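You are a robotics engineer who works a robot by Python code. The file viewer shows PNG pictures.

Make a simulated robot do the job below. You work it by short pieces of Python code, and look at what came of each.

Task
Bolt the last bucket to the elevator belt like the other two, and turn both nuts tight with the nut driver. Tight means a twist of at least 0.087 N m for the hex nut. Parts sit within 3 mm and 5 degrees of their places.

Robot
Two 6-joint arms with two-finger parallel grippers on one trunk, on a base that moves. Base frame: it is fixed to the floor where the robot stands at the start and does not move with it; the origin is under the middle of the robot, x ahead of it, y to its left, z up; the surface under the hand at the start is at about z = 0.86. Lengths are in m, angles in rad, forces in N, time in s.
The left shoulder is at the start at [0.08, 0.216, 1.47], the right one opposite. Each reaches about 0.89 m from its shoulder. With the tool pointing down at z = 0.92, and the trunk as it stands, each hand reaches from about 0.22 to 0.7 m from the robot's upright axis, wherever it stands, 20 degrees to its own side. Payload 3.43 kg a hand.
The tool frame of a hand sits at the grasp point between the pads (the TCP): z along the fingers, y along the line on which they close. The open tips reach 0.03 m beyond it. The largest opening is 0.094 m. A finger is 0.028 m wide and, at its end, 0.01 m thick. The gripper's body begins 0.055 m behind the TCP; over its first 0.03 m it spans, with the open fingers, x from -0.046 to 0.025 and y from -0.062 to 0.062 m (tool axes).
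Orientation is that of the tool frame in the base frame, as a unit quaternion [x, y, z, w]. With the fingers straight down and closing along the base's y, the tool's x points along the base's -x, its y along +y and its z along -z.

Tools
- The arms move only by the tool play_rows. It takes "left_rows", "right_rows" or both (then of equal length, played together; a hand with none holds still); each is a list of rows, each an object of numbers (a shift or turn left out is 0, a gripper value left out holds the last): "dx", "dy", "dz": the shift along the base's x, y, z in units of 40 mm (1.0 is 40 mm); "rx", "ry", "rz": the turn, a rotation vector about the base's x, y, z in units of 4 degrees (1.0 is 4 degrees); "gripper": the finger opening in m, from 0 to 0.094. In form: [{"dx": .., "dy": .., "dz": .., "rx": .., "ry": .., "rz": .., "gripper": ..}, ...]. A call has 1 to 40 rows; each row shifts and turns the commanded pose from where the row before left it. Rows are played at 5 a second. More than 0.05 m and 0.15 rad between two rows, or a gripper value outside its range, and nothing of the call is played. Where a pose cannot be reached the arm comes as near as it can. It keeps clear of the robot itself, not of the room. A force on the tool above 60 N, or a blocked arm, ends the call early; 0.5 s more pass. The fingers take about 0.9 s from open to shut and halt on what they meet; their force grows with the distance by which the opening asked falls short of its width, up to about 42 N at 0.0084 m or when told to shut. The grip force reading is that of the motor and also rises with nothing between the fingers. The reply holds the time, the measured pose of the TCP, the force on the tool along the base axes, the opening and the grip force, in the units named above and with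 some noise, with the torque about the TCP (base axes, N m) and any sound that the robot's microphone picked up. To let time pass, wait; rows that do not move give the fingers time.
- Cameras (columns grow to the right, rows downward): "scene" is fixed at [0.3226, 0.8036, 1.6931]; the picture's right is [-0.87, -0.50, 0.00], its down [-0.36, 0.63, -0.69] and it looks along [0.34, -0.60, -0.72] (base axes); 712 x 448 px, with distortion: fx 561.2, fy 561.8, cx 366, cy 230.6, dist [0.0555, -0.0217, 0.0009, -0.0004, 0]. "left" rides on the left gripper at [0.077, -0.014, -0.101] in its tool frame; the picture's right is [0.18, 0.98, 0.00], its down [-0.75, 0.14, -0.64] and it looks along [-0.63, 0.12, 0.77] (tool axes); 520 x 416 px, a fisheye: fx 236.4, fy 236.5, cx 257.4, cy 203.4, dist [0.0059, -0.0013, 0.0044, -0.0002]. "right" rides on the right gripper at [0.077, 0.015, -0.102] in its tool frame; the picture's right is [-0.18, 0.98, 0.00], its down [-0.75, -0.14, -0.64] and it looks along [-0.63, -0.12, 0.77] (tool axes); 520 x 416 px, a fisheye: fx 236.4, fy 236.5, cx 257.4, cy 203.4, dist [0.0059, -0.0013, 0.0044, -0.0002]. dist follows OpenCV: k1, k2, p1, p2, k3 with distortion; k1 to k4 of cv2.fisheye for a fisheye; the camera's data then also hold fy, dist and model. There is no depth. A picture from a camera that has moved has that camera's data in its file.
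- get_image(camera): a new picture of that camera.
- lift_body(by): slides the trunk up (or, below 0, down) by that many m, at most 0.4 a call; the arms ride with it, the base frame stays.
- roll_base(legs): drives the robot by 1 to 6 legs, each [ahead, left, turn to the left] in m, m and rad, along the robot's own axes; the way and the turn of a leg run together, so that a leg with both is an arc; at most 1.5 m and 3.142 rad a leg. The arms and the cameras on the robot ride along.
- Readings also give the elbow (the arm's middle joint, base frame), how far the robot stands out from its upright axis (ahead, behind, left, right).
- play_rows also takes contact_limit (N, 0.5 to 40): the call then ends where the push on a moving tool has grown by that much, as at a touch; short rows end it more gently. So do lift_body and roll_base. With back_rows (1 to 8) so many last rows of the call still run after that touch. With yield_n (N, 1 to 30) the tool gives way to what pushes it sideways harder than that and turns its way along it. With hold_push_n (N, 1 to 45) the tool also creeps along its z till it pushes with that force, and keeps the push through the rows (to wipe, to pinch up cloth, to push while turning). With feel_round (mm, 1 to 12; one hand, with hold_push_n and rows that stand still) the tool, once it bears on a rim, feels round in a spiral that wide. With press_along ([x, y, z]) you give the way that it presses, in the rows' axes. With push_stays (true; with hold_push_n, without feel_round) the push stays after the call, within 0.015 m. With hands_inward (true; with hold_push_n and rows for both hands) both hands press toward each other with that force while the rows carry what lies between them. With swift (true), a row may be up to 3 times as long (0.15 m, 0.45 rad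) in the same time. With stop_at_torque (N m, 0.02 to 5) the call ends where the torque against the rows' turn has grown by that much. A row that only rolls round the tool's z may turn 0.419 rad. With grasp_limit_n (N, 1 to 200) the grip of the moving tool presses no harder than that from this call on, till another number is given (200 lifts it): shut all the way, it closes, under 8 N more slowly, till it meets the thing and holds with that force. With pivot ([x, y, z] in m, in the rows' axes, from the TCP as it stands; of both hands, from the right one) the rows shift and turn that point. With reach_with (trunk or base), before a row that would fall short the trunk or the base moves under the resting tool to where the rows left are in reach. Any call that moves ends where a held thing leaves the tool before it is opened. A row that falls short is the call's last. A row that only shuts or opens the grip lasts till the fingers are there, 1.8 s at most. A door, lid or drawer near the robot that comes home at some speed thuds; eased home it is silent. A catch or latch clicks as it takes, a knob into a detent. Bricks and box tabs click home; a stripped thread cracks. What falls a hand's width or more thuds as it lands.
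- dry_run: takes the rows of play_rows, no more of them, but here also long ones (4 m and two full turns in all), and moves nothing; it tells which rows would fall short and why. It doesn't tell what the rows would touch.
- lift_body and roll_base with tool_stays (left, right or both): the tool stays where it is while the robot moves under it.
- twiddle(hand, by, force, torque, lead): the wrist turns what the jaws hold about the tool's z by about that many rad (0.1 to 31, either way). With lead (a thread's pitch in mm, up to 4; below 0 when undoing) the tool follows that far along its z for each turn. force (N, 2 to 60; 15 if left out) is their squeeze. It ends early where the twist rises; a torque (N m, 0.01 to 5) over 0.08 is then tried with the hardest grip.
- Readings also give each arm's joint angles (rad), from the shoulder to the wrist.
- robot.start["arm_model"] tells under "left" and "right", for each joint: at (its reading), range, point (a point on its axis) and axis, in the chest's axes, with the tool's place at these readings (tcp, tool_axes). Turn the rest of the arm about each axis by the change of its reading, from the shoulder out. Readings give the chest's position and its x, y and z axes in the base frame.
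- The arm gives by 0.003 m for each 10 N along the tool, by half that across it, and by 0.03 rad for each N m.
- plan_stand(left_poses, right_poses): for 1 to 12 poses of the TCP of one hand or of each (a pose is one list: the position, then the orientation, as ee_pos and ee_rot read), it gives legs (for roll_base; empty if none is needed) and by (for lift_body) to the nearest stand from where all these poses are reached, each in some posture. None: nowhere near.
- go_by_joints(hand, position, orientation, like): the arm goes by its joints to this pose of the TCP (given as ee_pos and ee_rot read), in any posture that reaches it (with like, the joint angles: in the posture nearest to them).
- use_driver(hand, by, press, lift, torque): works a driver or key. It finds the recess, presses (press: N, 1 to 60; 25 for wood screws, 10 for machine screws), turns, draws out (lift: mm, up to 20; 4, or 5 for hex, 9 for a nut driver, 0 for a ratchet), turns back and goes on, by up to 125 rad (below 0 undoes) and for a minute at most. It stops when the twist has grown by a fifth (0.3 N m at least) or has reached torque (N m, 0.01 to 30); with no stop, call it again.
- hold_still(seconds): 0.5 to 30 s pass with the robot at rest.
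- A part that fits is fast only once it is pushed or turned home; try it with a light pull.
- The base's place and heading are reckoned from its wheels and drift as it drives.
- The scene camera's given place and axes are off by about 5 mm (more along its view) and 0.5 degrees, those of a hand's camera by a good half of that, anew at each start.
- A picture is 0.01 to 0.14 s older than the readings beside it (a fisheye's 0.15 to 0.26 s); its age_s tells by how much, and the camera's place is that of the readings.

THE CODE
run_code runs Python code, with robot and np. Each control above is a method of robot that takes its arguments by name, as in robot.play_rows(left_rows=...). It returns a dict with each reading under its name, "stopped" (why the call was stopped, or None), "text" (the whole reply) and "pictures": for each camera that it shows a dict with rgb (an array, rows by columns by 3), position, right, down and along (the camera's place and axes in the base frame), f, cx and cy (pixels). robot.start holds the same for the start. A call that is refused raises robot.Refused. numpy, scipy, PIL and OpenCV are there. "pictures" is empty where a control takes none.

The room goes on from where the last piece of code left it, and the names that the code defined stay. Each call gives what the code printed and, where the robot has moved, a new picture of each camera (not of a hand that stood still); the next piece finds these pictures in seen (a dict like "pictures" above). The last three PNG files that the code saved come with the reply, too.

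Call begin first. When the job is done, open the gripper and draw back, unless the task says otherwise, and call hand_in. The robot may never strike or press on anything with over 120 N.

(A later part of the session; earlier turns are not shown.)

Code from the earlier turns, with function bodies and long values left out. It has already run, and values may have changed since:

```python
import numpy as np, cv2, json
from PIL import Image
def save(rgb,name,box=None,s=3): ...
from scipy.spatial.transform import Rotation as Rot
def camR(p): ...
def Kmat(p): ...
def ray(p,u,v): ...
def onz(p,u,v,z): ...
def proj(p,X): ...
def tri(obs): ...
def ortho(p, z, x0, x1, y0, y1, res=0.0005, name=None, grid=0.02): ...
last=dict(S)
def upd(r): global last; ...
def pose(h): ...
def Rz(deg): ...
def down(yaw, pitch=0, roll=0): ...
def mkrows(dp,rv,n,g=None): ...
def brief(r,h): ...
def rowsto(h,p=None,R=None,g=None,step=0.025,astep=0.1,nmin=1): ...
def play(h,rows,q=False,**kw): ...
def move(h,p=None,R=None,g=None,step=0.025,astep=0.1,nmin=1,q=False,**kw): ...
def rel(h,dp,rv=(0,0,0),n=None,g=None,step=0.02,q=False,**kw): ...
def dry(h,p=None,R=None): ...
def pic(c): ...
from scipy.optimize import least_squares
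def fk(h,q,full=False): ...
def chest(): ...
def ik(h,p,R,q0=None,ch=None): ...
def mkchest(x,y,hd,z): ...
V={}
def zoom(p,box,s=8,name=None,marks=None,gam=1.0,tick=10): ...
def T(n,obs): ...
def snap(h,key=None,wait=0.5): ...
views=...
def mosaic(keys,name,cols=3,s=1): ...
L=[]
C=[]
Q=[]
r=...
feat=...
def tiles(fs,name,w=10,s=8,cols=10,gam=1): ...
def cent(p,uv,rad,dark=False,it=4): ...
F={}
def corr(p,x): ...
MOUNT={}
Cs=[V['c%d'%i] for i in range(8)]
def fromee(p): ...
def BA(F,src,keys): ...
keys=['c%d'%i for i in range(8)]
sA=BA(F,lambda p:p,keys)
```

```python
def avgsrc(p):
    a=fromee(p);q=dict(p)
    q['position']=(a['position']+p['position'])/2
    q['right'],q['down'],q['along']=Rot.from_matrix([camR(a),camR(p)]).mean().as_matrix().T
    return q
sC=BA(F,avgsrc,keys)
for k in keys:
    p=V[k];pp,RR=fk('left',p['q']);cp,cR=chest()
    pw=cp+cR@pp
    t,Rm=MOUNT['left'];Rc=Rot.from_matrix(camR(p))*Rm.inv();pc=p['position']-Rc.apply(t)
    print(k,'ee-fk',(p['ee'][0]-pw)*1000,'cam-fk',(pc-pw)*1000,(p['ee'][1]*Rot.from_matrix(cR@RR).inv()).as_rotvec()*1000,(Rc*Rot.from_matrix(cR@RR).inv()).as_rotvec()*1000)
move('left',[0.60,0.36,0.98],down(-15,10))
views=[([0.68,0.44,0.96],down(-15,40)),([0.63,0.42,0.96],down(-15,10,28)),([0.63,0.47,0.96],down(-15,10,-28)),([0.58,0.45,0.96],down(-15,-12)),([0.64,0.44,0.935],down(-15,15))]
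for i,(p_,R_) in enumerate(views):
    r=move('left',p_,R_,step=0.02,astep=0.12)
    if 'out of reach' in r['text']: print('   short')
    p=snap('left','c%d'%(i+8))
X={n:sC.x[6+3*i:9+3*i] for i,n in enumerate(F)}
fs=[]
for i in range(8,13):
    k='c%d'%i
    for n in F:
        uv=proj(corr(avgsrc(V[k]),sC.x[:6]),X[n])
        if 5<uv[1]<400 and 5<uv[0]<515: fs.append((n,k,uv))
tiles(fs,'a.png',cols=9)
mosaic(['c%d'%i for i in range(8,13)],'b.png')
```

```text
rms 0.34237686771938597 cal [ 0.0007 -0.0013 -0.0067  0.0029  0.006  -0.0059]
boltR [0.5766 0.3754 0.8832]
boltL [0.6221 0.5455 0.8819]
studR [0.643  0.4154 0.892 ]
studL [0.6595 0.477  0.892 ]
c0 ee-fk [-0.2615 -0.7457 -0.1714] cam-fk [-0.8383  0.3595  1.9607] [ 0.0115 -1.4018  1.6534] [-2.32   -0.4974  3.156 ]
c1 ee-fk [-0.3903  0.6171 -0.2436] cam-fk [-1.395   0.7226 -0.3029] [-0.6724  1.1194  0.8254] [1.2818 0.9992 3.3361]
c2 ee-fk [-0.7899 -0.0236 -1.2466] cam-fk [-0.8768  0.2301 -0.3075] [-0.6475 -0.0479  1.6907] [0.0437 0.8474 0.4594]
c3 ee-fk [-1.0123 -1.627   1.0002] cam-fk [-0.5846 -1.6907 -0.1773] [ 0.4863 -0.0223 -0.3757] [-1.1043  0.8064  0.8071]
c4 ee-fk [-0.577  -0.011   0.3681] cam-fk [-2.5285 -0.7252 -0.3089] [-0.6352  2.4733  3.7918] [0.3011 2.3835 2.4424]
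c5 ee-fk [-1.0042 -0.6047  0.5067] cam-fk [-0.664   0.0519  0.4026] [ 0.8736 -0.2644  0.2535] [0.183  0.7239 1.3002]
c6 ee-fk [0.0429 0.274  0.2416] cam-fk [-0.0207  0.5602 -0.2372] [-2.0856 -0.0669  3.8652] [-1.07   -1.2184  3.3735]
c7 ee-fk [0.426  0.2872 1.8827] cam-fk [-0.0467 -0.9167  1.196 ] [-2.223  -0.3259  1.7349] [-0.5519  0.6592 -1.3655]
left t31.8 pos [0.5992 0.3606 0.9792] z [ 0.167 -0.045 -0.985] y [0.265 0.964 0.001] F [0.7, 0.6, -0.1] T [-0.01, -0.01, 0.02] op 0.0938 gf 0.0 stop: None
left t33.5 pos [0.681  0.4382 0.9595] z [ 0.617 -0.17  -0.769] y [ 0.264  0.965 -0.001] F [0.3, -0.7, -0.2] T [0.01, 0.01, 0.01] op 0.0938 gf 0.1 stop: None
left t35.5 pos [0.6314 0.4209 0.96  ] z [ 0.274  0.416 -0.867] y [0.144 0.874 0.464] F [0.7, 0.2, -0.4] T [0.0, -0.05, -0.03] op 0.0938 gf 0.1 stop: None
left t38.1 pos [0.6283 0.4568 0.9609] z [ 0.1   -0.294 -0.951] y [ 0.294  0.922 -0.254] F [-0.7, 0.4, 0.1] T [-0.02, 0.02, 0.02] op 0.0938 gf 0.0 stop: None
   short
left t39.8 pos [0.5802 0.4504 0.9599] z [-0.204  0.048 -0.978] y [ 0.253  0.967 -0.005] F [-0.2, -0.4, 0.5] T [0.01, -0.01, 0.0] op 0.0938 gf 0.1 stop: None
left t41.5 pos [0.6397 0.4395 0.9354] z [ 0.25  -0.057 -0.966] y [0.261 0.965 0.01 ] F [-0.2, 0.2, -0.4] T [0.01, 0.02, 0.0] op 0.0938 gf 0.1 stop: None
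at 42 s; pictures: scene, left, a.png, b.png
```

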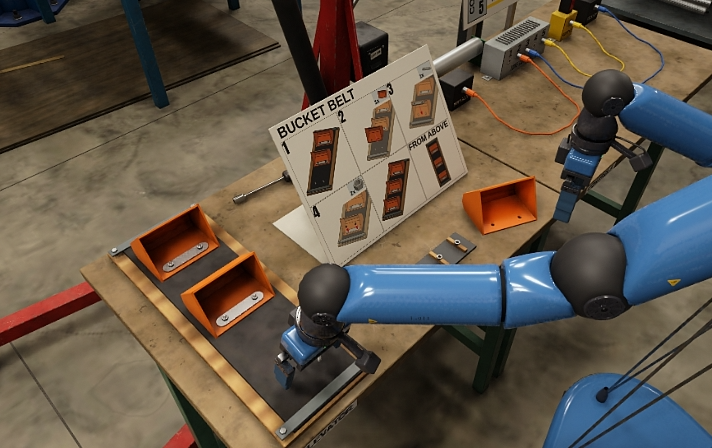

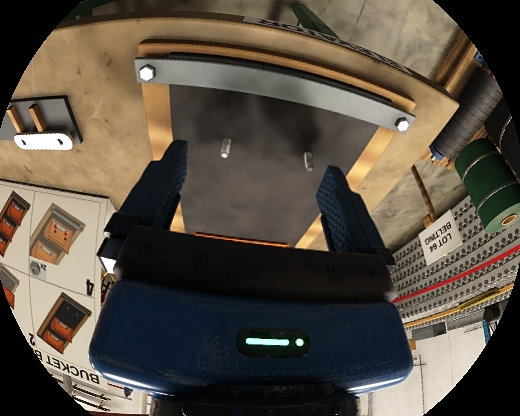

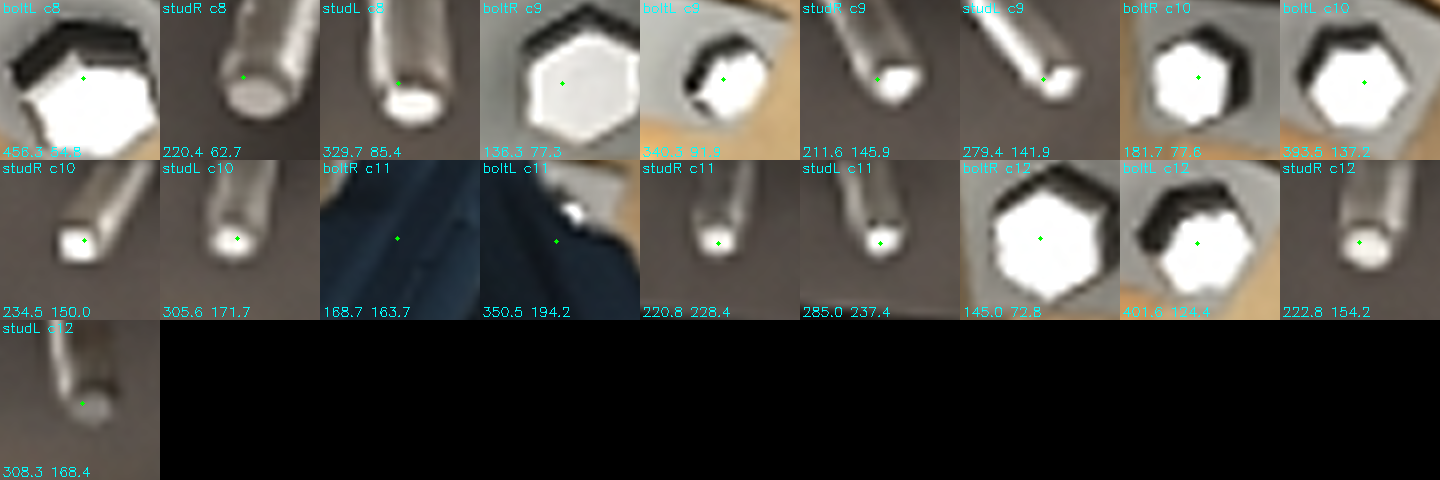

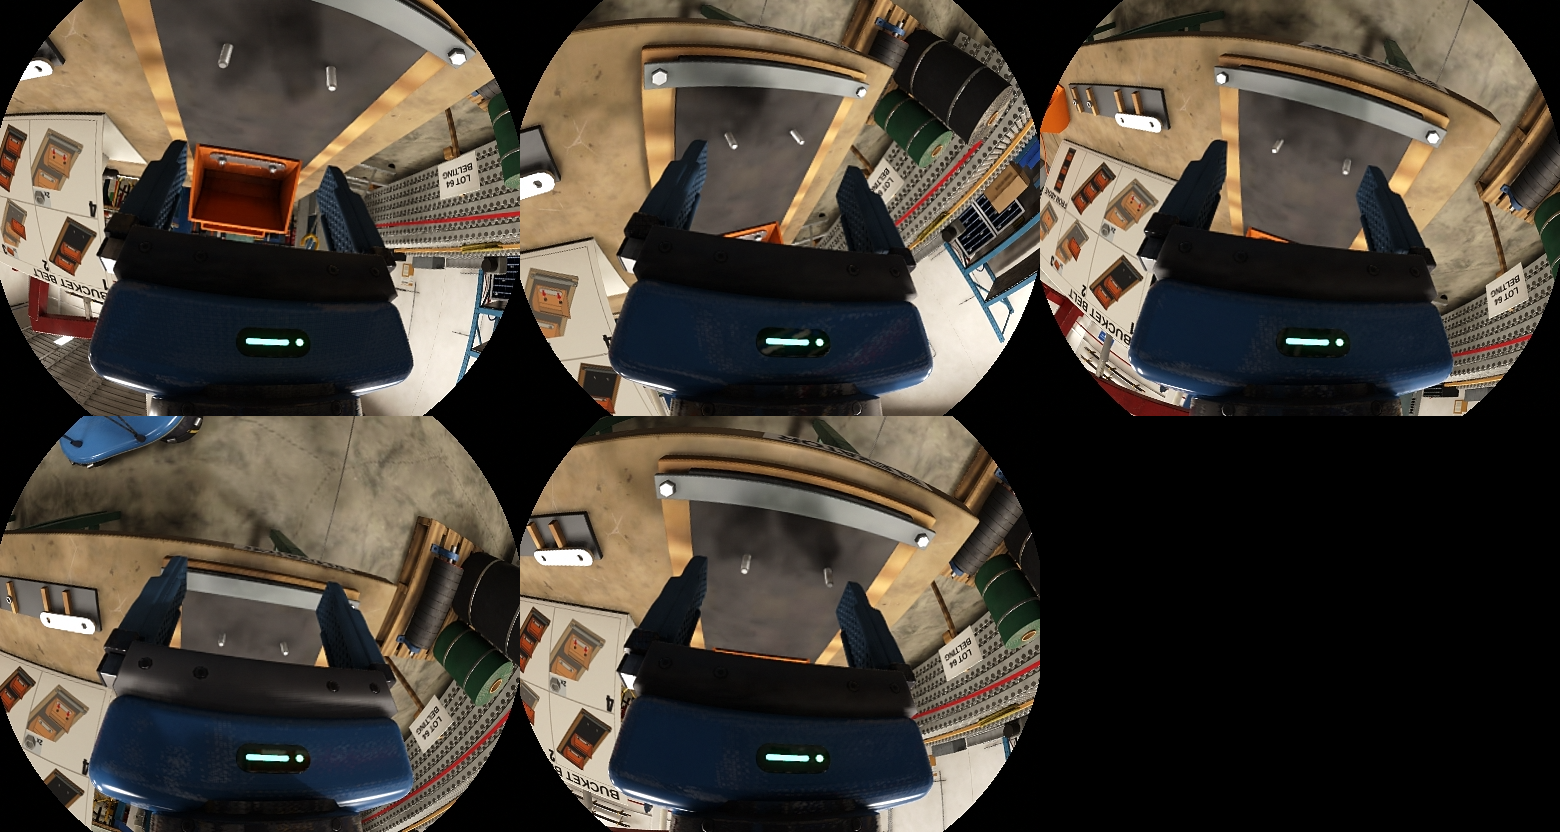

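```python
add={('boltL','c8'):(457.6,58.3),('studR','c8'):(222.1,65.3),('studL','c8'):(331.5,88),('boltR','c9'):(139.3,77.8),('boltL','c9'):(342,92),('studR','c9'):(214.2,146.5),('studL','c9'):(281.3,142.3),('boltR','c10'):(181,78.2),('boltL','c10'):(392.8,138),('studR','c10'):(233.7,150.7),('studL','c10'):(305,172.3),('studR','c11'):(220.7,228.2),('studL','c11'):(285.2,237.3),('boltR','c12'):(145.8,73.7),('boltL','c12'):(403.2,125.4),('studR','c12'):(223.8,155),('studL','c12'):(309.4,168.8)}
for (n,k),uv in add.items():
    F[n][k]=cent(V[k],uv,8.5 if n[0]=='b' else 3.0) if (n,k) not in [('studR','c8'),('studL','c12'),('studL','c9'),('boltL','c9')] else uv
for k in V:
    if k[0]=='c': V[k]['chest']=chest()
def fksrc(p):
    q=dict(p);pp,RR=fk(p['hand'],p['q']);cp,cR=p['chest']
    U,_,Vt=np.linalg.svd(cR@RR)
    q['ee']=(cp+cR@pp,Rot.from_matrix(U@Vt));return fromee(q)
def mix(w):
    def src(p):
        L=[p,fromee(p),fksrc(p)];q=dict(p)
        q['position']=sum(wi*np.array(a['position']) for wi,a in zip(w,L))/sum(w)
        q['right'],q['down'],q['along']=Rot.from_matrix([camR(a) for a in L]).mean(np.array(w,float)).as_matrix().T
        return q
    return src
keys=['c%d'%i for i in range(13)]
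for w in [(1,0,0),(0,1,0),(0,0,1),(1,1,0),(1,1,1),(1,1,3)]:
    print(w);sC=BA(F,mix(w),keys)
```

```text
(1, 0, 0)
rms 0.5772090369244018 cal [-0.0015 -0.0018 -0.0076 -0.0028  0.017  -0.003 ]
boltR [0.5767 0.3758 0.8845]
boltL [0.6207 0.5451 0.8854]
studR [0.6424 0.4161 0.8942]
studL [0.6582 0.4774 0.8948]
(0, 1, 0)
rms 0.5115485380868581 cal [-0.0005  0.0005 -0.0083  0.0004  0.0108 -0.0045]
boltR [0.5772 0.3754 0.8865]
boltL [0.6218 0.5446 0.8864]
studR [0.6432 0.4155 0.8956]
studL [0.6594 0.4768 0.8956]
(0, 0, 1)
rms 0.457964171983905 cal [-0.0005 -0.0012 -0.0081 -0.0062  0.0106 -0.0033]
boltR [0.578  0.3756 0.8844]
boltL [0.6232 0.5457 0.885 ]
studR [0.6443 0.4158 0.8941]
studL [0.6607 0.4774 0.8944]
(1, 1, 0)
rms 0.4127643627037118 cal [-0.001  -0.0007 -0.0079 -0.0012  0.014  -0.0037]
boltR [0.5769 0.3756 0.8855]
boltL [0.6213 0.5448 0.8859]
studR [0.6428 0.4158 0.8949]
studL [0.6588 0.4771 0.8952]
(1, 1, 1)
rms 0.35510280456862975 cal [-0.0009 -0.0009 -0.008  -0.0029  0.0128 -0.0035]
boltR [0.5773 0.3756 0.8851]
boltL [0.6219 0.5451 0.8856]
studR [0.6433 0.4158 0.8946]
studL [0.6594 0.4772 0.895 ]
(1, 1, 3)
rms 0.3634712369518876 cal [-0.0007 -0.001  -0.008  -0.0042  0.0119 -0.0034]
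boltR [0.5775 0.3756 0.8848]
boltL [0.6224 0.5453 0.8854]
studR [0.6437 0.4158 0.8944]
studL [0.6599 0.4773 0.8947]
at 42 s; pictures: none, as the robot has not moved
```

```python
src=mix((1,1,1.5));sC=BA(F,src,keys)
CAL={'left':sC.x[:6].copy()}
X={n:sC.x[6+3*i:9+3*i].copy() for i,n in enumerate(F)}
def est(p):
    t,Rm=MOUNT[p['hand']];q=src(p);Rc=Rot.from_matrix(camR(q))*Rm.inv()
    return q['position']-Rc.apply(t),Rc
def fin(p):
    q=corr(src(p),CAL[p['hand']]);q['tcp']=est(p);return q
def snap(h,key=None,wait=0.5):
    if wait: upd(robot.hold_still(seconds=wait))
    p=dict(pic(h));p['ee']=pose(h);p['base']=np.array(last['robot x, y, heading']);p['q']=np.array(last[h+'_joint angles']);p['hand']=h;p['open']=last[h+'_opening'];p['chest']=chest()
    if key: V[key]=p
    if h in CAL:
        q=fin(p)
        if key: W[key]=q
        return q
    return p
W={k:fin(V[k]) for k in keys}
def tool2w(q,P): return q['tcp'][0]+q['tcp'][1].apply(P)
q=W['c1']
pts=[[x,y,z] for x in (-0.014,0,0.014) for y in (-0.0469,0.0469) for z in (0.03,0.015,0,-0.015)]
zoom(W['c2'],(90,120,400,280),4.5,'a.png',marks=proj(W['c2'],tool2w(W['c2'],pts)),gam=0.5)
im1=zoom(W['c1'],(20,155,150,305),5,gam=0.7);im2=zoom(W['c8'],(180,120,310,270),5,gam=0.7)
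Image.fromarray(np.hstack([im1,im2])).save('b.png')
im1=zoom(W['c2'],(0,20,100,190),5,gam=0.7);im2=zoom(W['c4'],(410,65,520,235),5,gam=0.7)
Image.fromarray(np.hstack([im1,im2])).save('c.png')
```

```text
rms 0.3521781426675775 cal [-0.0008 -0.0009 -0.008  -0.0034  0.0125 -0.0035]
boltR [0.5774 0.3756 0.885 ]
boltL [0.6221 0.5452 0.8855]
studR [0.6434 0.4158 0.8946]
studL [0.6596 0.4772 0.8949]
at 42 s; pictures: a.png, b.png, c.png
```

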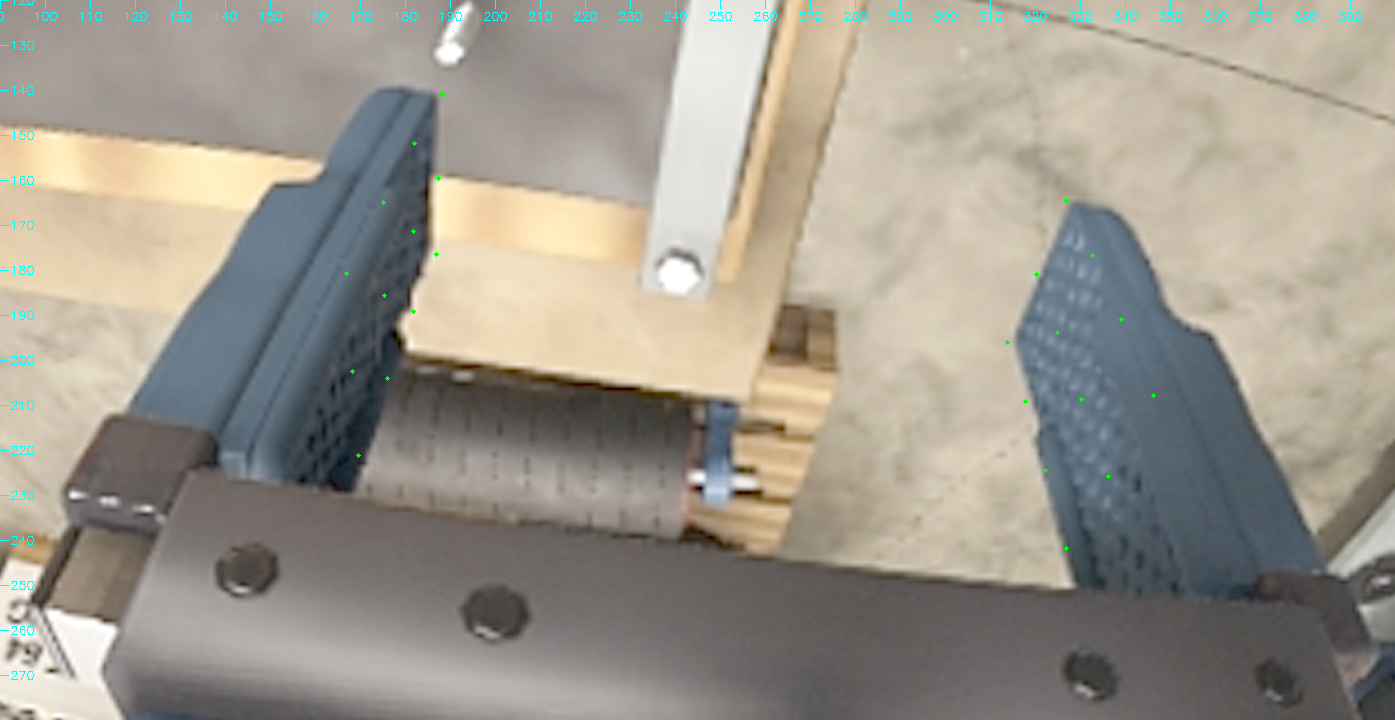

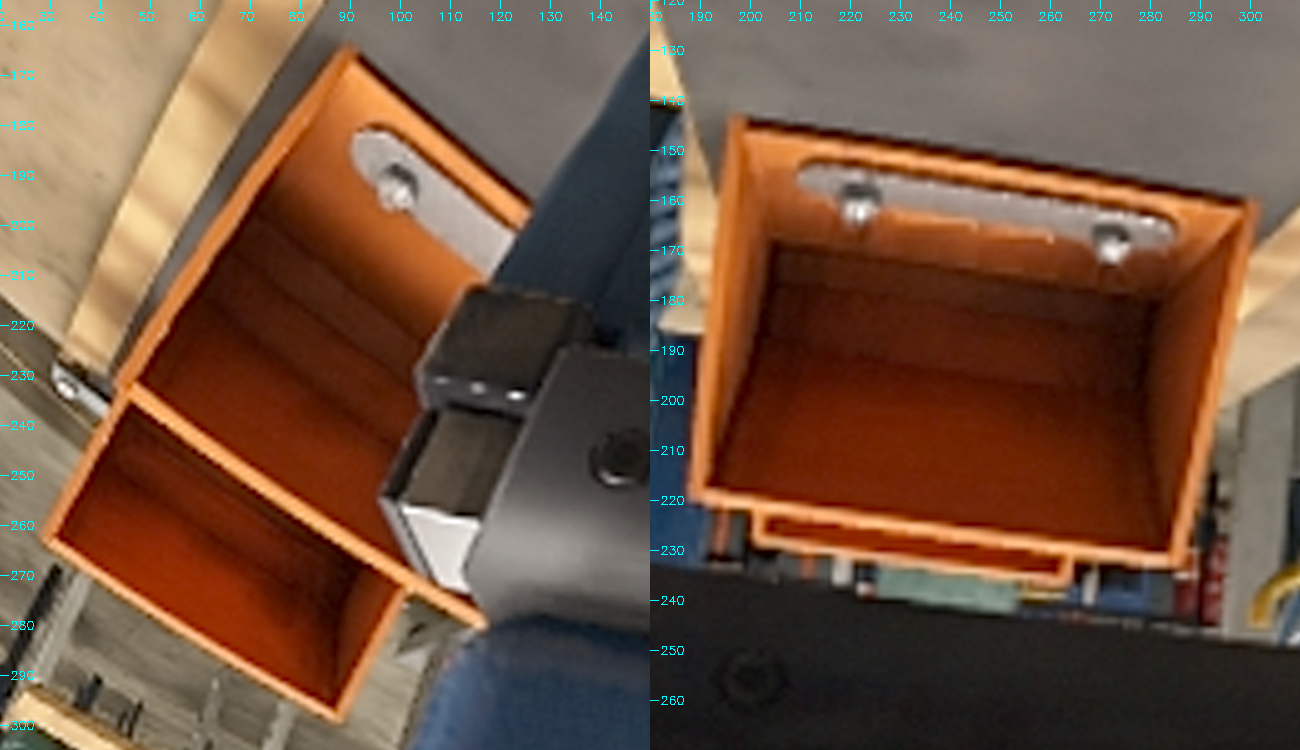

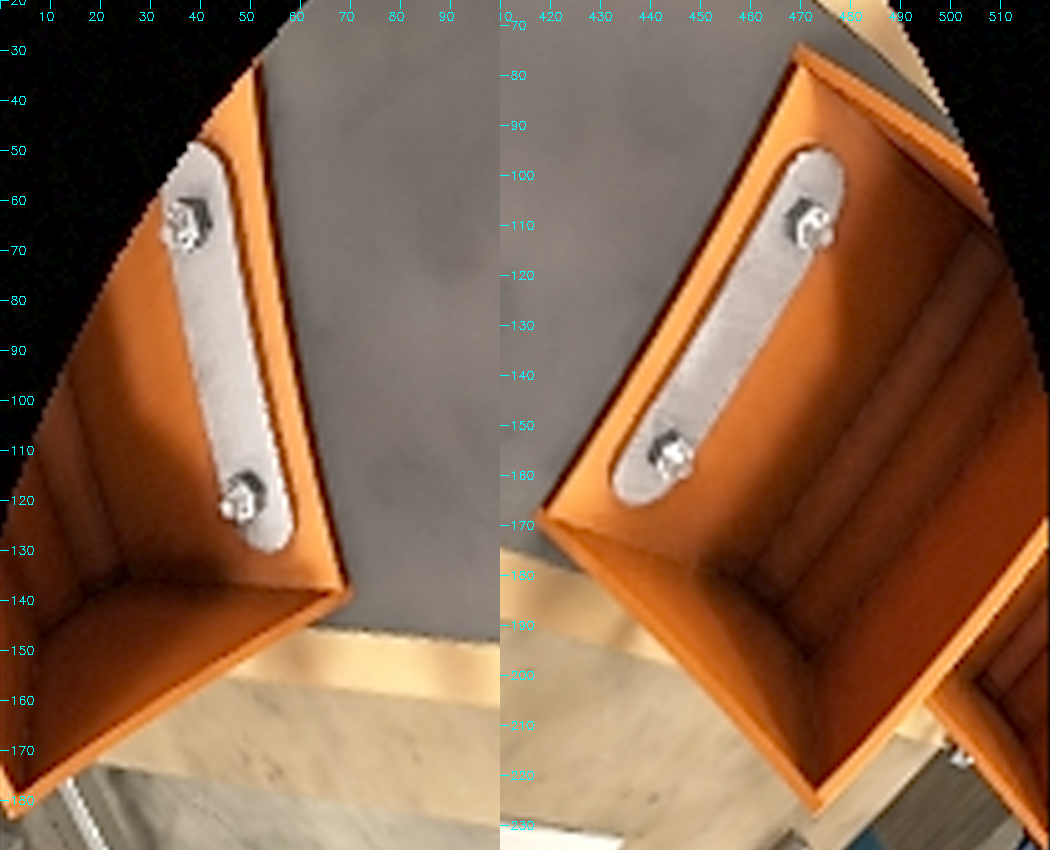

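```python
YB=-14.75;O=(X['studR']+X['studL'])/2;O0=np.array([O[0],O[1],0]);RB=Rz(YB)
def w2b(P): return RB.inv().apply(np.array(P)-O0)
def b2w(P): return RB.apply(np.array(P,float))+O0
s2c=corr(V['s2'],CAL['left'])
def TB(n,obs):
    Xp,e=tri(obs);print(n,'belt',w2b(Xp),e);return Xp
X['bR']=TB('bot R',[(W['c1'],89.5,164),(W['c8'],195.8,143),(W['c4'],416.5,167.8),(s2c,205.5,120.3)])
X['bL']=TB('bot L',[(W['c2'],70.8,138.8),(W['c8'],301.8,159.8),(W['c4'],469.6,73.6),(s2c,305.3,137.3)])
X['tR']=TB('top R',[(W['c1'],42.8,232.5),(W['c8'],187.6,220.3),(W['c4'],473.4,228),(s2c,194.5,196.2)])
X['tL']=TB('top L',[(W['c2'],3,184.3),(W['c8'],287,234),(s2c,292.5,210)])
X['nR']=TB('stud R tip',[(W['c1'],99.2,195.3),(W['c2'],34,65.6),(W['c4'],446.6,158.8),(W['c8'],221.4,164),(s2c,228.8,141.8)])
X['nL']=TB('stud L tip',[(W['c2'],45.8,121.8),(W['c4'],474.6,112.5),(W['c8'],271.8,171.8),(s2c,277.3,150)])
TB('inner back bottom R',[(W['c4'],451,178),(W['c8'],203.8,168.3),(s2c,210,153.8),(W['c1'],71.5,197)])
TB('inner back 2 R',[(W['c4'],462.5,183.5),(W['c8'],203.3,175),(s2c,209.3,161),(W['c1'],67,204)])
TB('inner back 3 R',[(W['c4'],471.5,196.5),(W['c8'],201.8,187.3),(s2c,207.5,173.5),(W['c1'],61,214)])
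TB('far top R',[(W['c1'],28.5,263.5),(W['c8'],200.5,229),(s2c,202.7,224)])
zoom(W['c7'],(70,70,350,180),5,'a.png',gam=0.8)
zoom(W['c6'],(15,70,235,160),6,'b.png',gam=0.8)
zoom(V['sc2'],(270,330,390,448),9,'c.png')
```

```text
bot R belt [ 0.1579 -0.0638  0.8795] [array([-1. ,  1.6]), array([0.2, 1.5]), array([0.7, 0.9]), array([ 0.3, -4.2])]
bot L belt [0.1579 0.0646 0.8792] [array([-1.7,  1.7]), array([-0.5,  1.4]), array([0.3, 0.4]), array([ 0.3, -3.8])]
top R belt [ 0.2013 -0.064   0.9669] [array([-0.8,  2.2]), array([0.1, 1.1]), array([0.3, 0.2]), array([-0.2, -3.5])]
top L belt [0.1991 0.0649 0.9672] [array([-1.5,  2.4]), array([-0.9,  0.8]), array([ 0.5, -3.1])]
stud R tip belt [ 0.173  -0.0312  0.8959] [array([-1.8,  1.7]), array([-1.5,  2.6]), array([-0.3, -0.4]), array([-0.6,  1.3]), array([ 0. , -4.9])]
stud L tip belt [0.174  0.032  0.8964] [array([-1.7,  1.5]), array([ 0.5, -0. ]), array([-0.5,  2. ]), array([-0. , -4.2])]
inner back bottom R belt [ 0.2168 -0.0566  0.8928] [array([2.6, 2.9]), array([-0.3,  2.5]), array([ 0.2, -5.7]), array([0.9, 0.5])]
inner back 2 R belt [ 0.242  -0.0575  0.8942] [array([1. , 2.3]), array([0.7, 1.5]), array([ 0.5, -4.5]), array([-0.5,  1.1])]
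inner back 3 R belt [ 0.2447 -0.0575  0.9137] [array([ 0.4, -0.3]), array([0.1, 2.2]), array([ 0.1, -4.8]), array([-1.6,  2.2])]
far top R belt [ 0.3762 -0.0635  0.969 ] [array([-1.1,  2.7]), array([-0. ,  1.3]), array([ 0.1, -3.9])]
at 42 s; pictures: a.png, b.png, c.png
```

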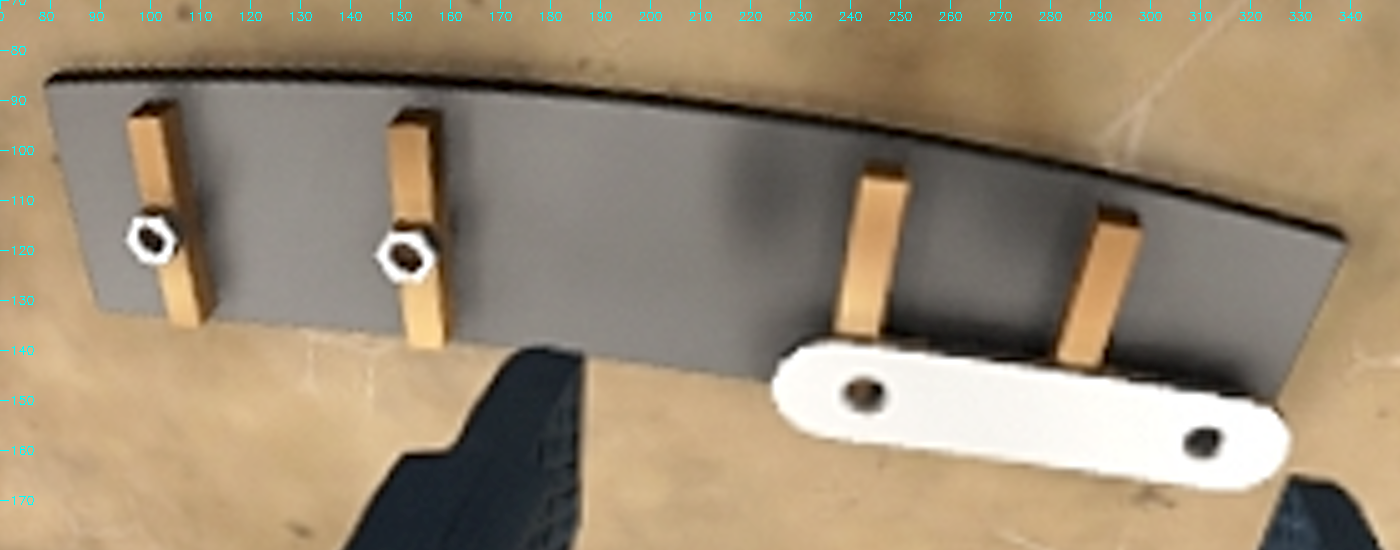

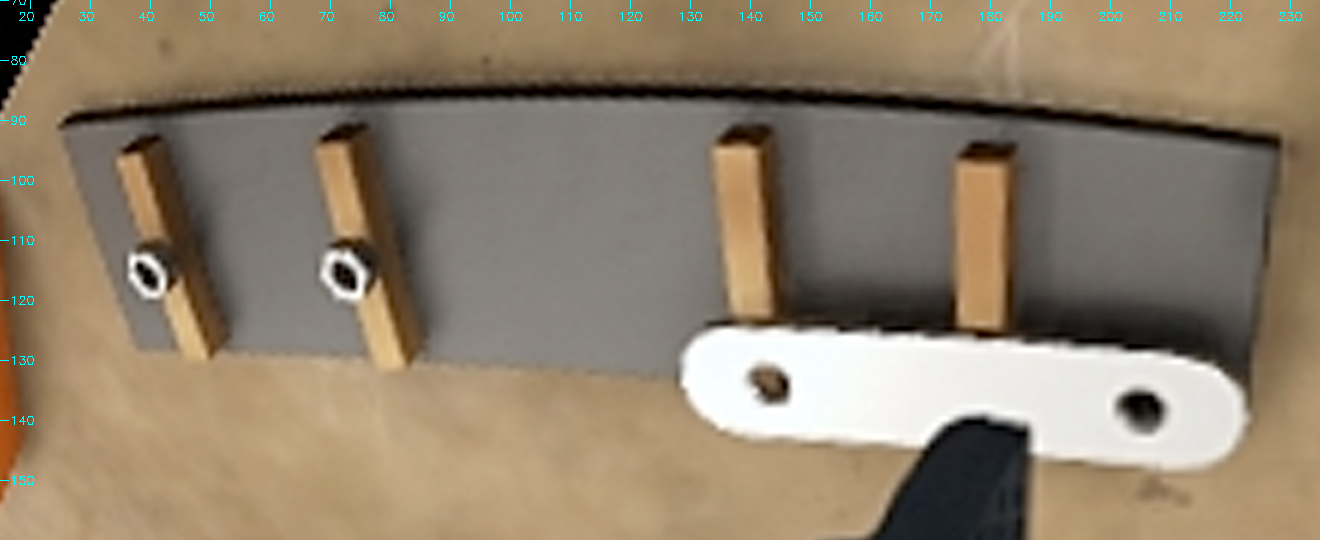

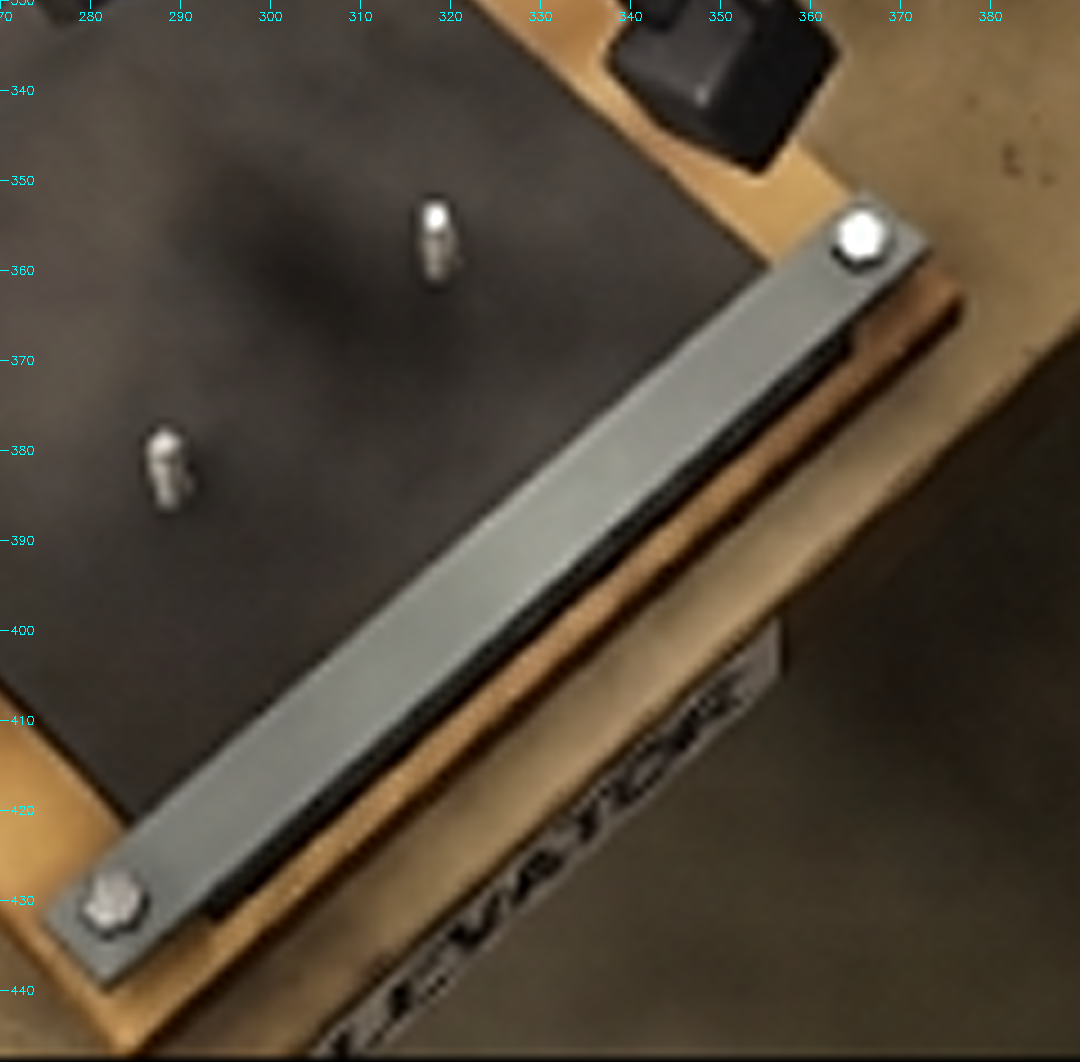

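```python
move('left',[0.60,0.50,1.0],down(-15,10))
views=[([0.47,-0.06,1.005],down(-39,12)),([0.52,0.04,1.005],down(-15,20)),([0.54,0.10,0.96],down(-15,10)),([0.53,0.12,0.97],down(35,5)),([0.53,0.12,0.99],down(80,5)),([0.52,0.09,1.0],down(-60,10)),([0.53,0.13,0.98],down(-15,10,-20)),([0.58,0.13,0.97],down(-15,38))]
for i,(p_,R_) in enumerate(views):
    q,e=ik('right',p_,R_);print(i,q,round(e,4))
```

```text
left t43.3 pos [0.6007 0.5007 1.0014] z [ 0.168 -0.05  -0.984] y [ 0.259  0.966 -0.005] F [-0.2, 2.1, 0.1] T [0.0, -0.03, -0.03] op 0.0938 gf 0.0 stop: None
0 [-0.4728  0.1564  0.      1.8115 -0.2005 -1.8763  1.0841] 0.0
1 [-0.6345  0.3158  0.      1.5647 -0.2712 -1.654   0.8426] 0.0
2 [-0.6523  0.5307  0.      1.1142 -0.1379 -1.5382  0.9111] 0.0
3 [-0.6421  0.5578  0.      1.1072 -0.0026 -1.5779  0.031 ] 0.0
4 [-0.6186  0.5755  0.      1.1396  0.0615 -1.6528 -0.7708] 0.0
5 [-0.6732  0.548   0.      1.2104 -0.1764 -1.7816  1.6854] 0.0
6 [-0.7697  0.8668  0.      0.5247 -0.3213 -1.6122  1.0848] 0.0
7 [-0.7861  0.5391  0.      1.0046 -0.6    -1.236   1.1604] 0.0
at 43 s; pictures: scene, left
```

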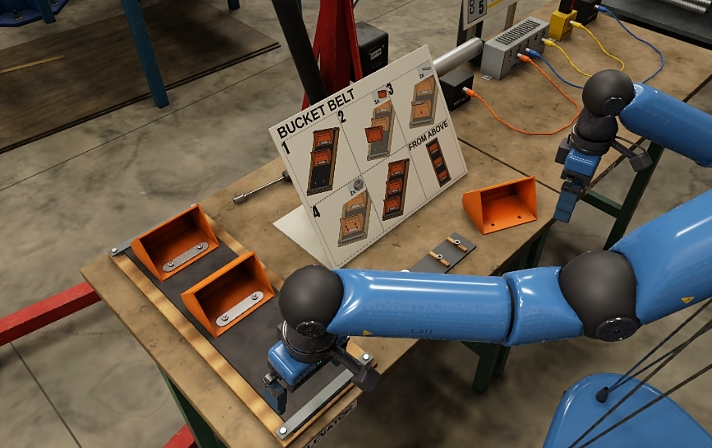

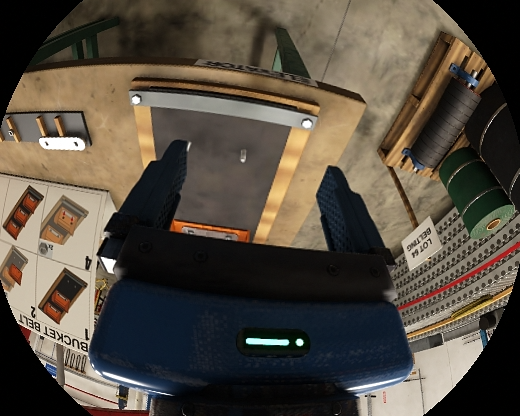

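```python
for i,(p_,R_) in enumerate(views):
    r=move('right',p_,R_,step=0.02,astep=0.12)
    if 'out of reach' in r['text']: print('   short')
    p=snap('right','r%d'%i)
mosaic(['r%d'%i for i in range(8)],'a.png')
```

```text
right t45.0 pos [ 0.4691 -0.0603  1.0054] z [ 0.162 -0.132 -0.978] y [0.632 0.775 0.001] F [-0.6, 0.0, -0.4] T [0.0, 0.0, 0.01] op 0.094 gf 0.0 stop: None
right t47.1 pos [0.5204 0.0385 1.0053] z [ 0.33  -0.091 -0.94 ] y [ 0.258  0.966 -0.003] F [0.6, -1.3, 0.2] T [0.03, 0.0, 0.0] op 0.094 gf 0.1 stop: None
right t48.9 pos [0.5387 0.101  0.96  ] z [ 0.167 -0.044 -0.985] y [0.263 0.965 0.001] F [-0.2, -0.6, 0.1] T [0.01, -0.03, -0.02] op 0.094 gf 0.1 stop: None
right t51.4 pos [0.5308 0.1195 0.9698] z [ 0.074  0.051 -0.996] y [-0.582  0.814 -0.002] F [0.0, -0.4, -0.1] T [0.0, -0.03, -0.02] op 0.094 gf 0.0 stop: None
right t53.7 pos [0.5298 0.1188 0.9895] z [ 0.018  0.091 -0.996] y [-0.984  0.176 -0.002] F [-0.7, 0.0, -0.5] T [0.01, -0.02, -0.02] op 0.094 gf 0.0 stop: None
right t58.9 pos [0.5181 0.0903 1.0008] z [ 0.094 -0.145 -0.985] y [0.862 0.507 0.007] F [-0.4, -0.1, 0.4] T [0.0, -0.03, 0.01] op 0.094 gf 0.1 stop: None
right t61.4 pos [0.5315 0.13   0.9816] z [ 0.065 -0.375 -0.925] y [ 0.302  0.891 -0.34 ] F [0.4, 0.1, -0.1] T [-0.01, 0.04, -0.01] op 0.094 gf 0.0 stop: None
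right t63.5 pos [0.5813 0.1287 0.9687] z [ 0.591 -0.16  -0.79 ] y [ 0.26   0.966 -0.001] F [0.1, -0.4, 0.6] T [-0.02, -0.01, 0.0] op 0.094 gf 0.1 stop: None
at 64 s; pictures: scene, right, a.png
```

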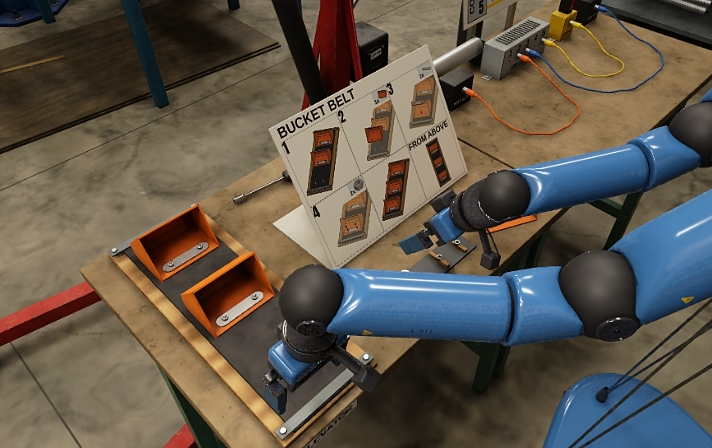

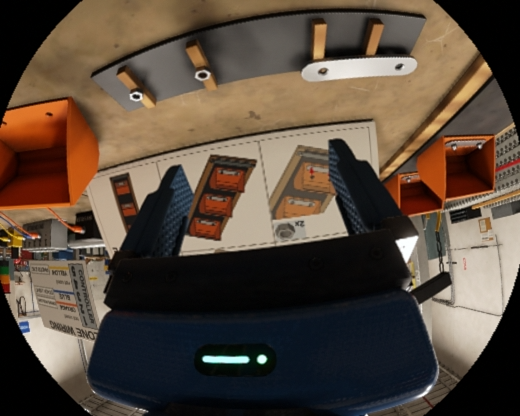

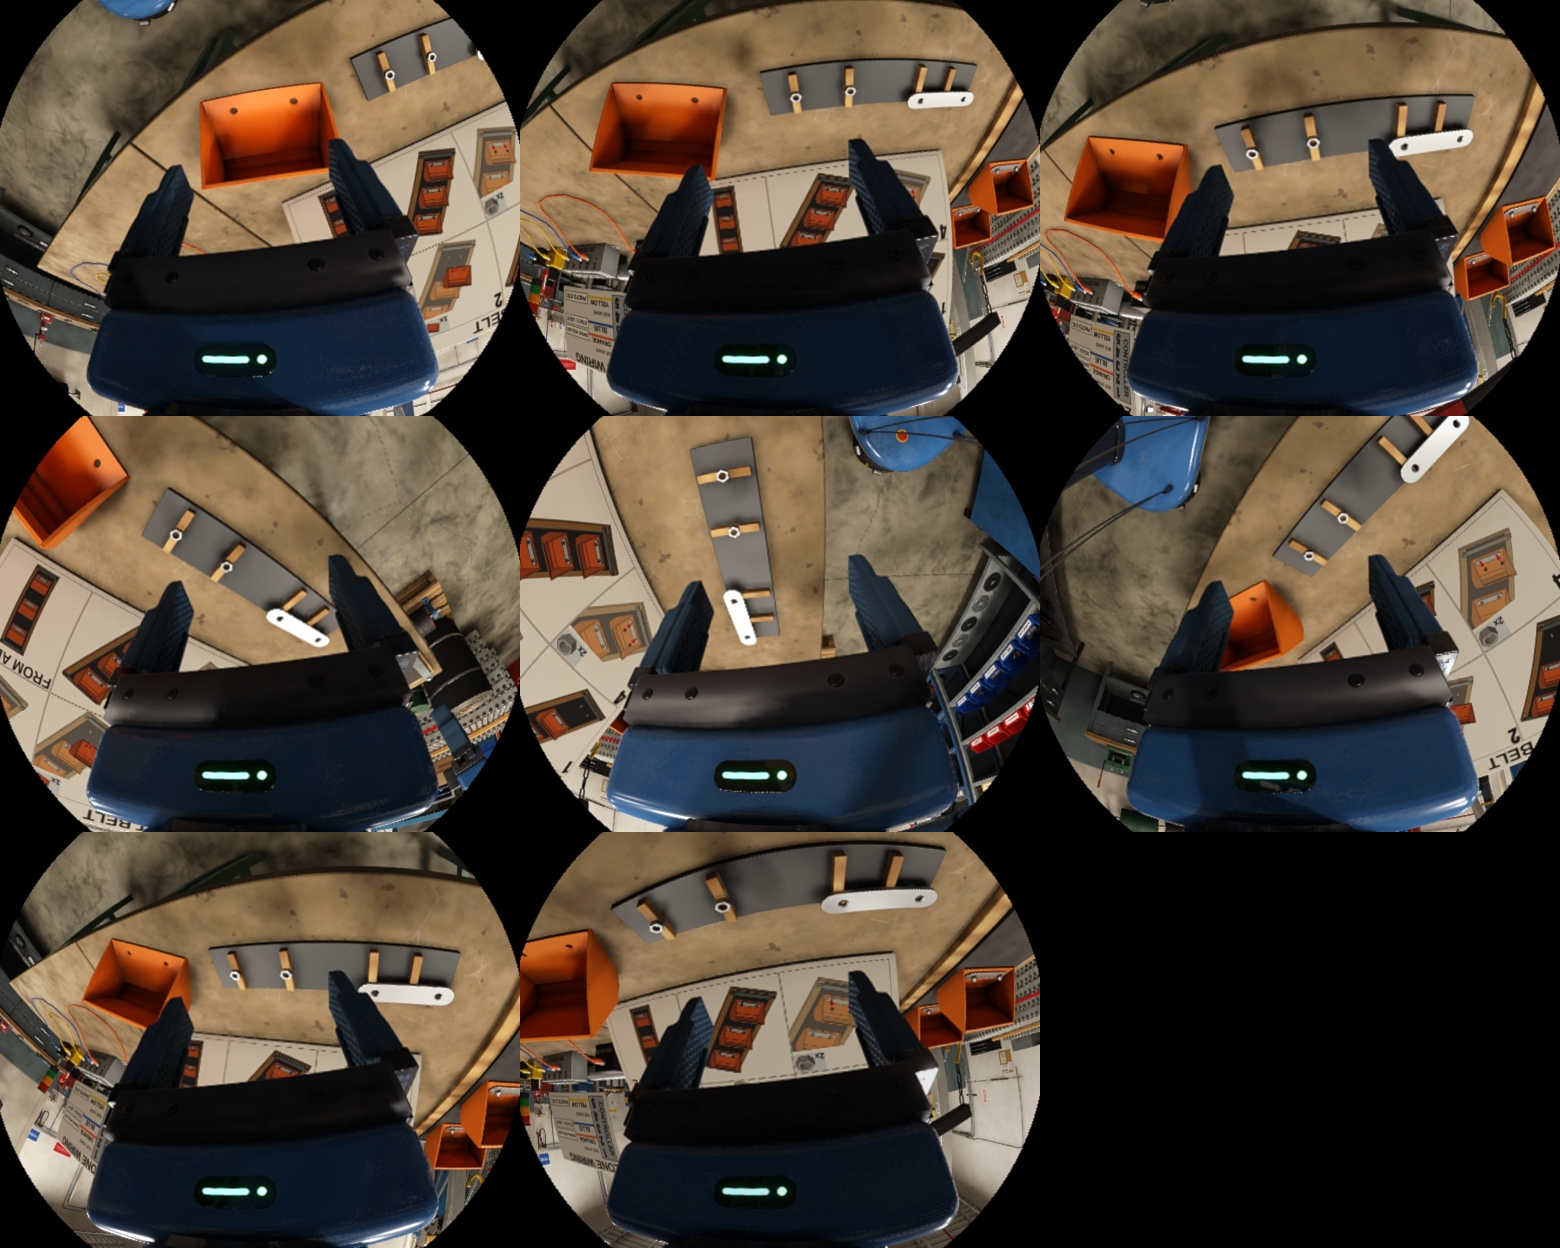

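```python
move('right',[0.48,0.05,1.005],down(-15,15))
move('right',[0.33,-0.36,1.0],down(-15,15))
fr={
'nutA':{'r0':(390,75),'r1':(277,98),'r2':(212,154),'r3':(176,119),'r4':(202,60),'r5':(269,139),'r6':(235,143),'r7':(136,96)},
'nutB':{'r0':(432,57),'r1':(331,91),'r2':(273,143),'r3':(227,151),'r4':(214,116),'r5':(303,102),'r6':(286,143),'r7':(203,75)},
'phR':{'r1':(400,101),'r2':(365,146),'r3':(279,202),'r4':(215,183),'r5':(374,52),'r6':(375,160),'r7':(323,70)},
'phL':{'r1':(443,99),'r2':(421,139),'r3':(317,224),'r4':(226,221),'r5':(416,8),'r6':(438,163),'r7':(399,66)},
'bhR':{'r0':(234,111),'r1':(119,97),'r2':(71,152),'r6':(133,122)},
'bhL':{'r0':(294,101),'r1':(175,100),'r2':(119,157),'r3':(97,47),'r6':(164,132)},
}
FR={n:{k:cent(V[k],uv,3.2 if n[0]=='n' else 4,dark=True) for k,uv in fr[n].items()} for n in fr}
tiles([(n,k,uv) for n in FR for k,uv in FR[n].items()],'a.png',cols=8)
Cs=[V['r%d'%i] for i in range(8)]
MOUNT['right']=(np.mean([p['ee'][1].inv().apply(p['position']-p['ee'][0]) for p in Cs],0),Rot.from_matrix([p['ee'][1].inv().as_matrix()@camR(p) for p in Cs]).mean())
rk=['r%d'%i for i in range(8)]
sR=BA(FR,src,rk);print(sR.fun.round(1))
```

```text
right t65.8 pos [0.4801 0.0514 1.0035] z [ 0.259 -0.07  -0.963] y [ 0.258  0.966 -0.001] F [0.2, -0.6, 0.2] T [0.01, -0.03, 0.01] op 0.094 gf 0.0 stop: None
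right t69.8 pos [ 0.3299 -0.3611  1.0004] z [ 0.25  -0.064 -0.966] y [0.254 0.967 0.001] F [0.1, 0.2, 0.7] T [-0.01, 0.02, -0.02] op 0.094 gf 0.0 stop: None
rms 0.3701921310586914 cal [ 0.001  -0.0012 -0.0015  0.0007  0.0006 -0.0003]
nutA [0.5523 0.0541 0.8784]
nutB [0.5668 0.1072 0.8782]
phR [0.607  0.1855 0.8761]
phL [0.6205 0.2484 0.876 ]
bhR [ 0.4713 -0.0909  0.8631]
bhL [ 0.5122 -0.042   0.8631]
[-0.  -0.6  0.1  0.1 -0.4  0.4  0.3 -1.  -0.4  0.3  0.1  0.2 -0.2  0.1
  0.6  0.2 -0.1 -0.5  0.1  0.  -0.4  0.1  0.1 -0.  -0.2 -0.   0.1 -0.2
 -0.3  0.1  0.3  0.1  0.2  0.3 -0.4  0.7  0.3 -0.2 -0.   0.3 -0.4  1.
 -0.6  0.1  1.1 -1.2  0.4 -0.   0.   0.1  0.2 -0.3 -0.1  0.2  0.4  0.2
 -0.6  0.2  0.  -0.6 -0.  -0.4 -0.3  0.3 -0.   0.1  0.3  0.1 -0.2 -0.4
 -0.   0.3 -0.1  0.1  0.   0.   0.2  0.1  0.2 -0.3 -0.3  0.1  0.1 -0. ]
at 70 s; pictures: scene, right, a.png
```

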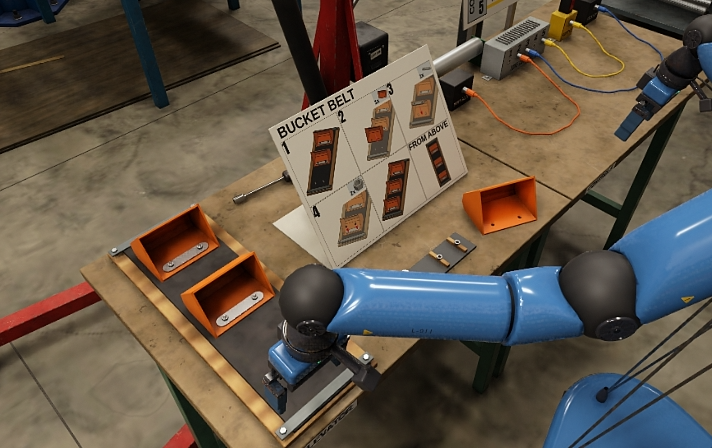

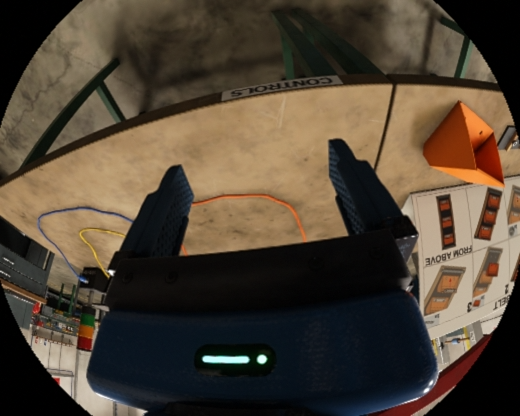

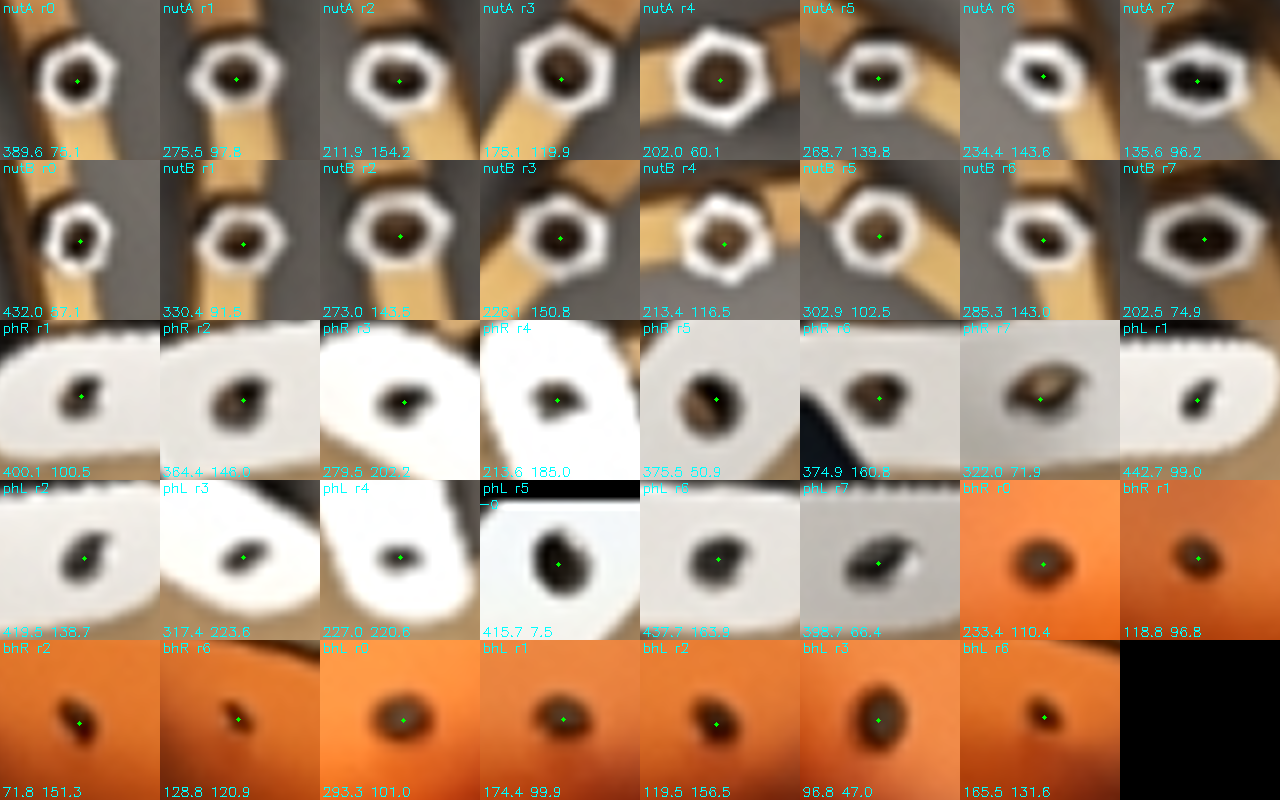

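```python
CAL['right']=sR.x[:6].copy()
for i,n in enumerate(FR): X[n]=sR.x[6+3*i:9+3*i].copy()
for k in rk: W[k]=fin(V[k])
move('left',[0.55,0.25,1.0],down(-15,12),q=True)
views=[([0.56,0.12,0.97],down(-15,12)),([0.52,0.02,1.0],down(-39,15)),([0.50,-0.07,1.0],down(-39,15)),([0.48,-0.06,1.0],down(-95,10))]
for i,(p_,R_) in enumerate(views):
    r=move('left',p_,R_,step=0.02,astep=0.12)
    if 'out of reach' in r['text']: print('   short')
    p=snap('left','d%d'%i)
fs=[]
for k in ['c6','c7','d0','d1','d2','d3']:
    for n in FR:
        uv=proj(W[k],X[n])
        if 5<uv[1]<230 and 25<uv[0]<495: fs.append((n,k,uv))
tiles(fs,'a.png',cols=8)
mosaic(['d%d'%i for i in range(4)],'b.png',2,1.5)
```

```text
left t74.4 pos [0.5619 0.1207 0.9707] z [ 0.201 -0.056 -0.978] y [ 0.258  0.966 -0.003] F [-0.2, 0.0, 0.0] T [0.01, -0.04, -0.03] op 0.0938 gf 0.2 stop: None
left t76.5 pos [0.5187 0.0187 0.9994] z [ 0.205 -0.162 -0.965] y [0.632 0.775 0.005] F [1.0, -0.9, -1.2] T [-0.02, 0.01, -0.03] op 0.0938 gf 0.0 stop: None
left t78.5 pos [ 0.4994 -0.0696  1.0002] z [ 0.2   -0.16  -0.967] y [ 0.623  0.782 -0.001] F [0.1, -0.1, 0.2] T [-0.03, -0.01, 0.01] op 0.0938 gf 0.2 stop: None
left t81.3 pos [ 0.4818 -0.0593  1.0011] z [-0.018 -0.173 -0.985] y [ 0.996 -0.092 -0.002] F [0.0, 0.6, -0.2] T [0.01, -0.02, 0.01] op 0.0938 gf 0.1 stop: None
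at 82 s; pictures: scene, left, a.png, b.png
```

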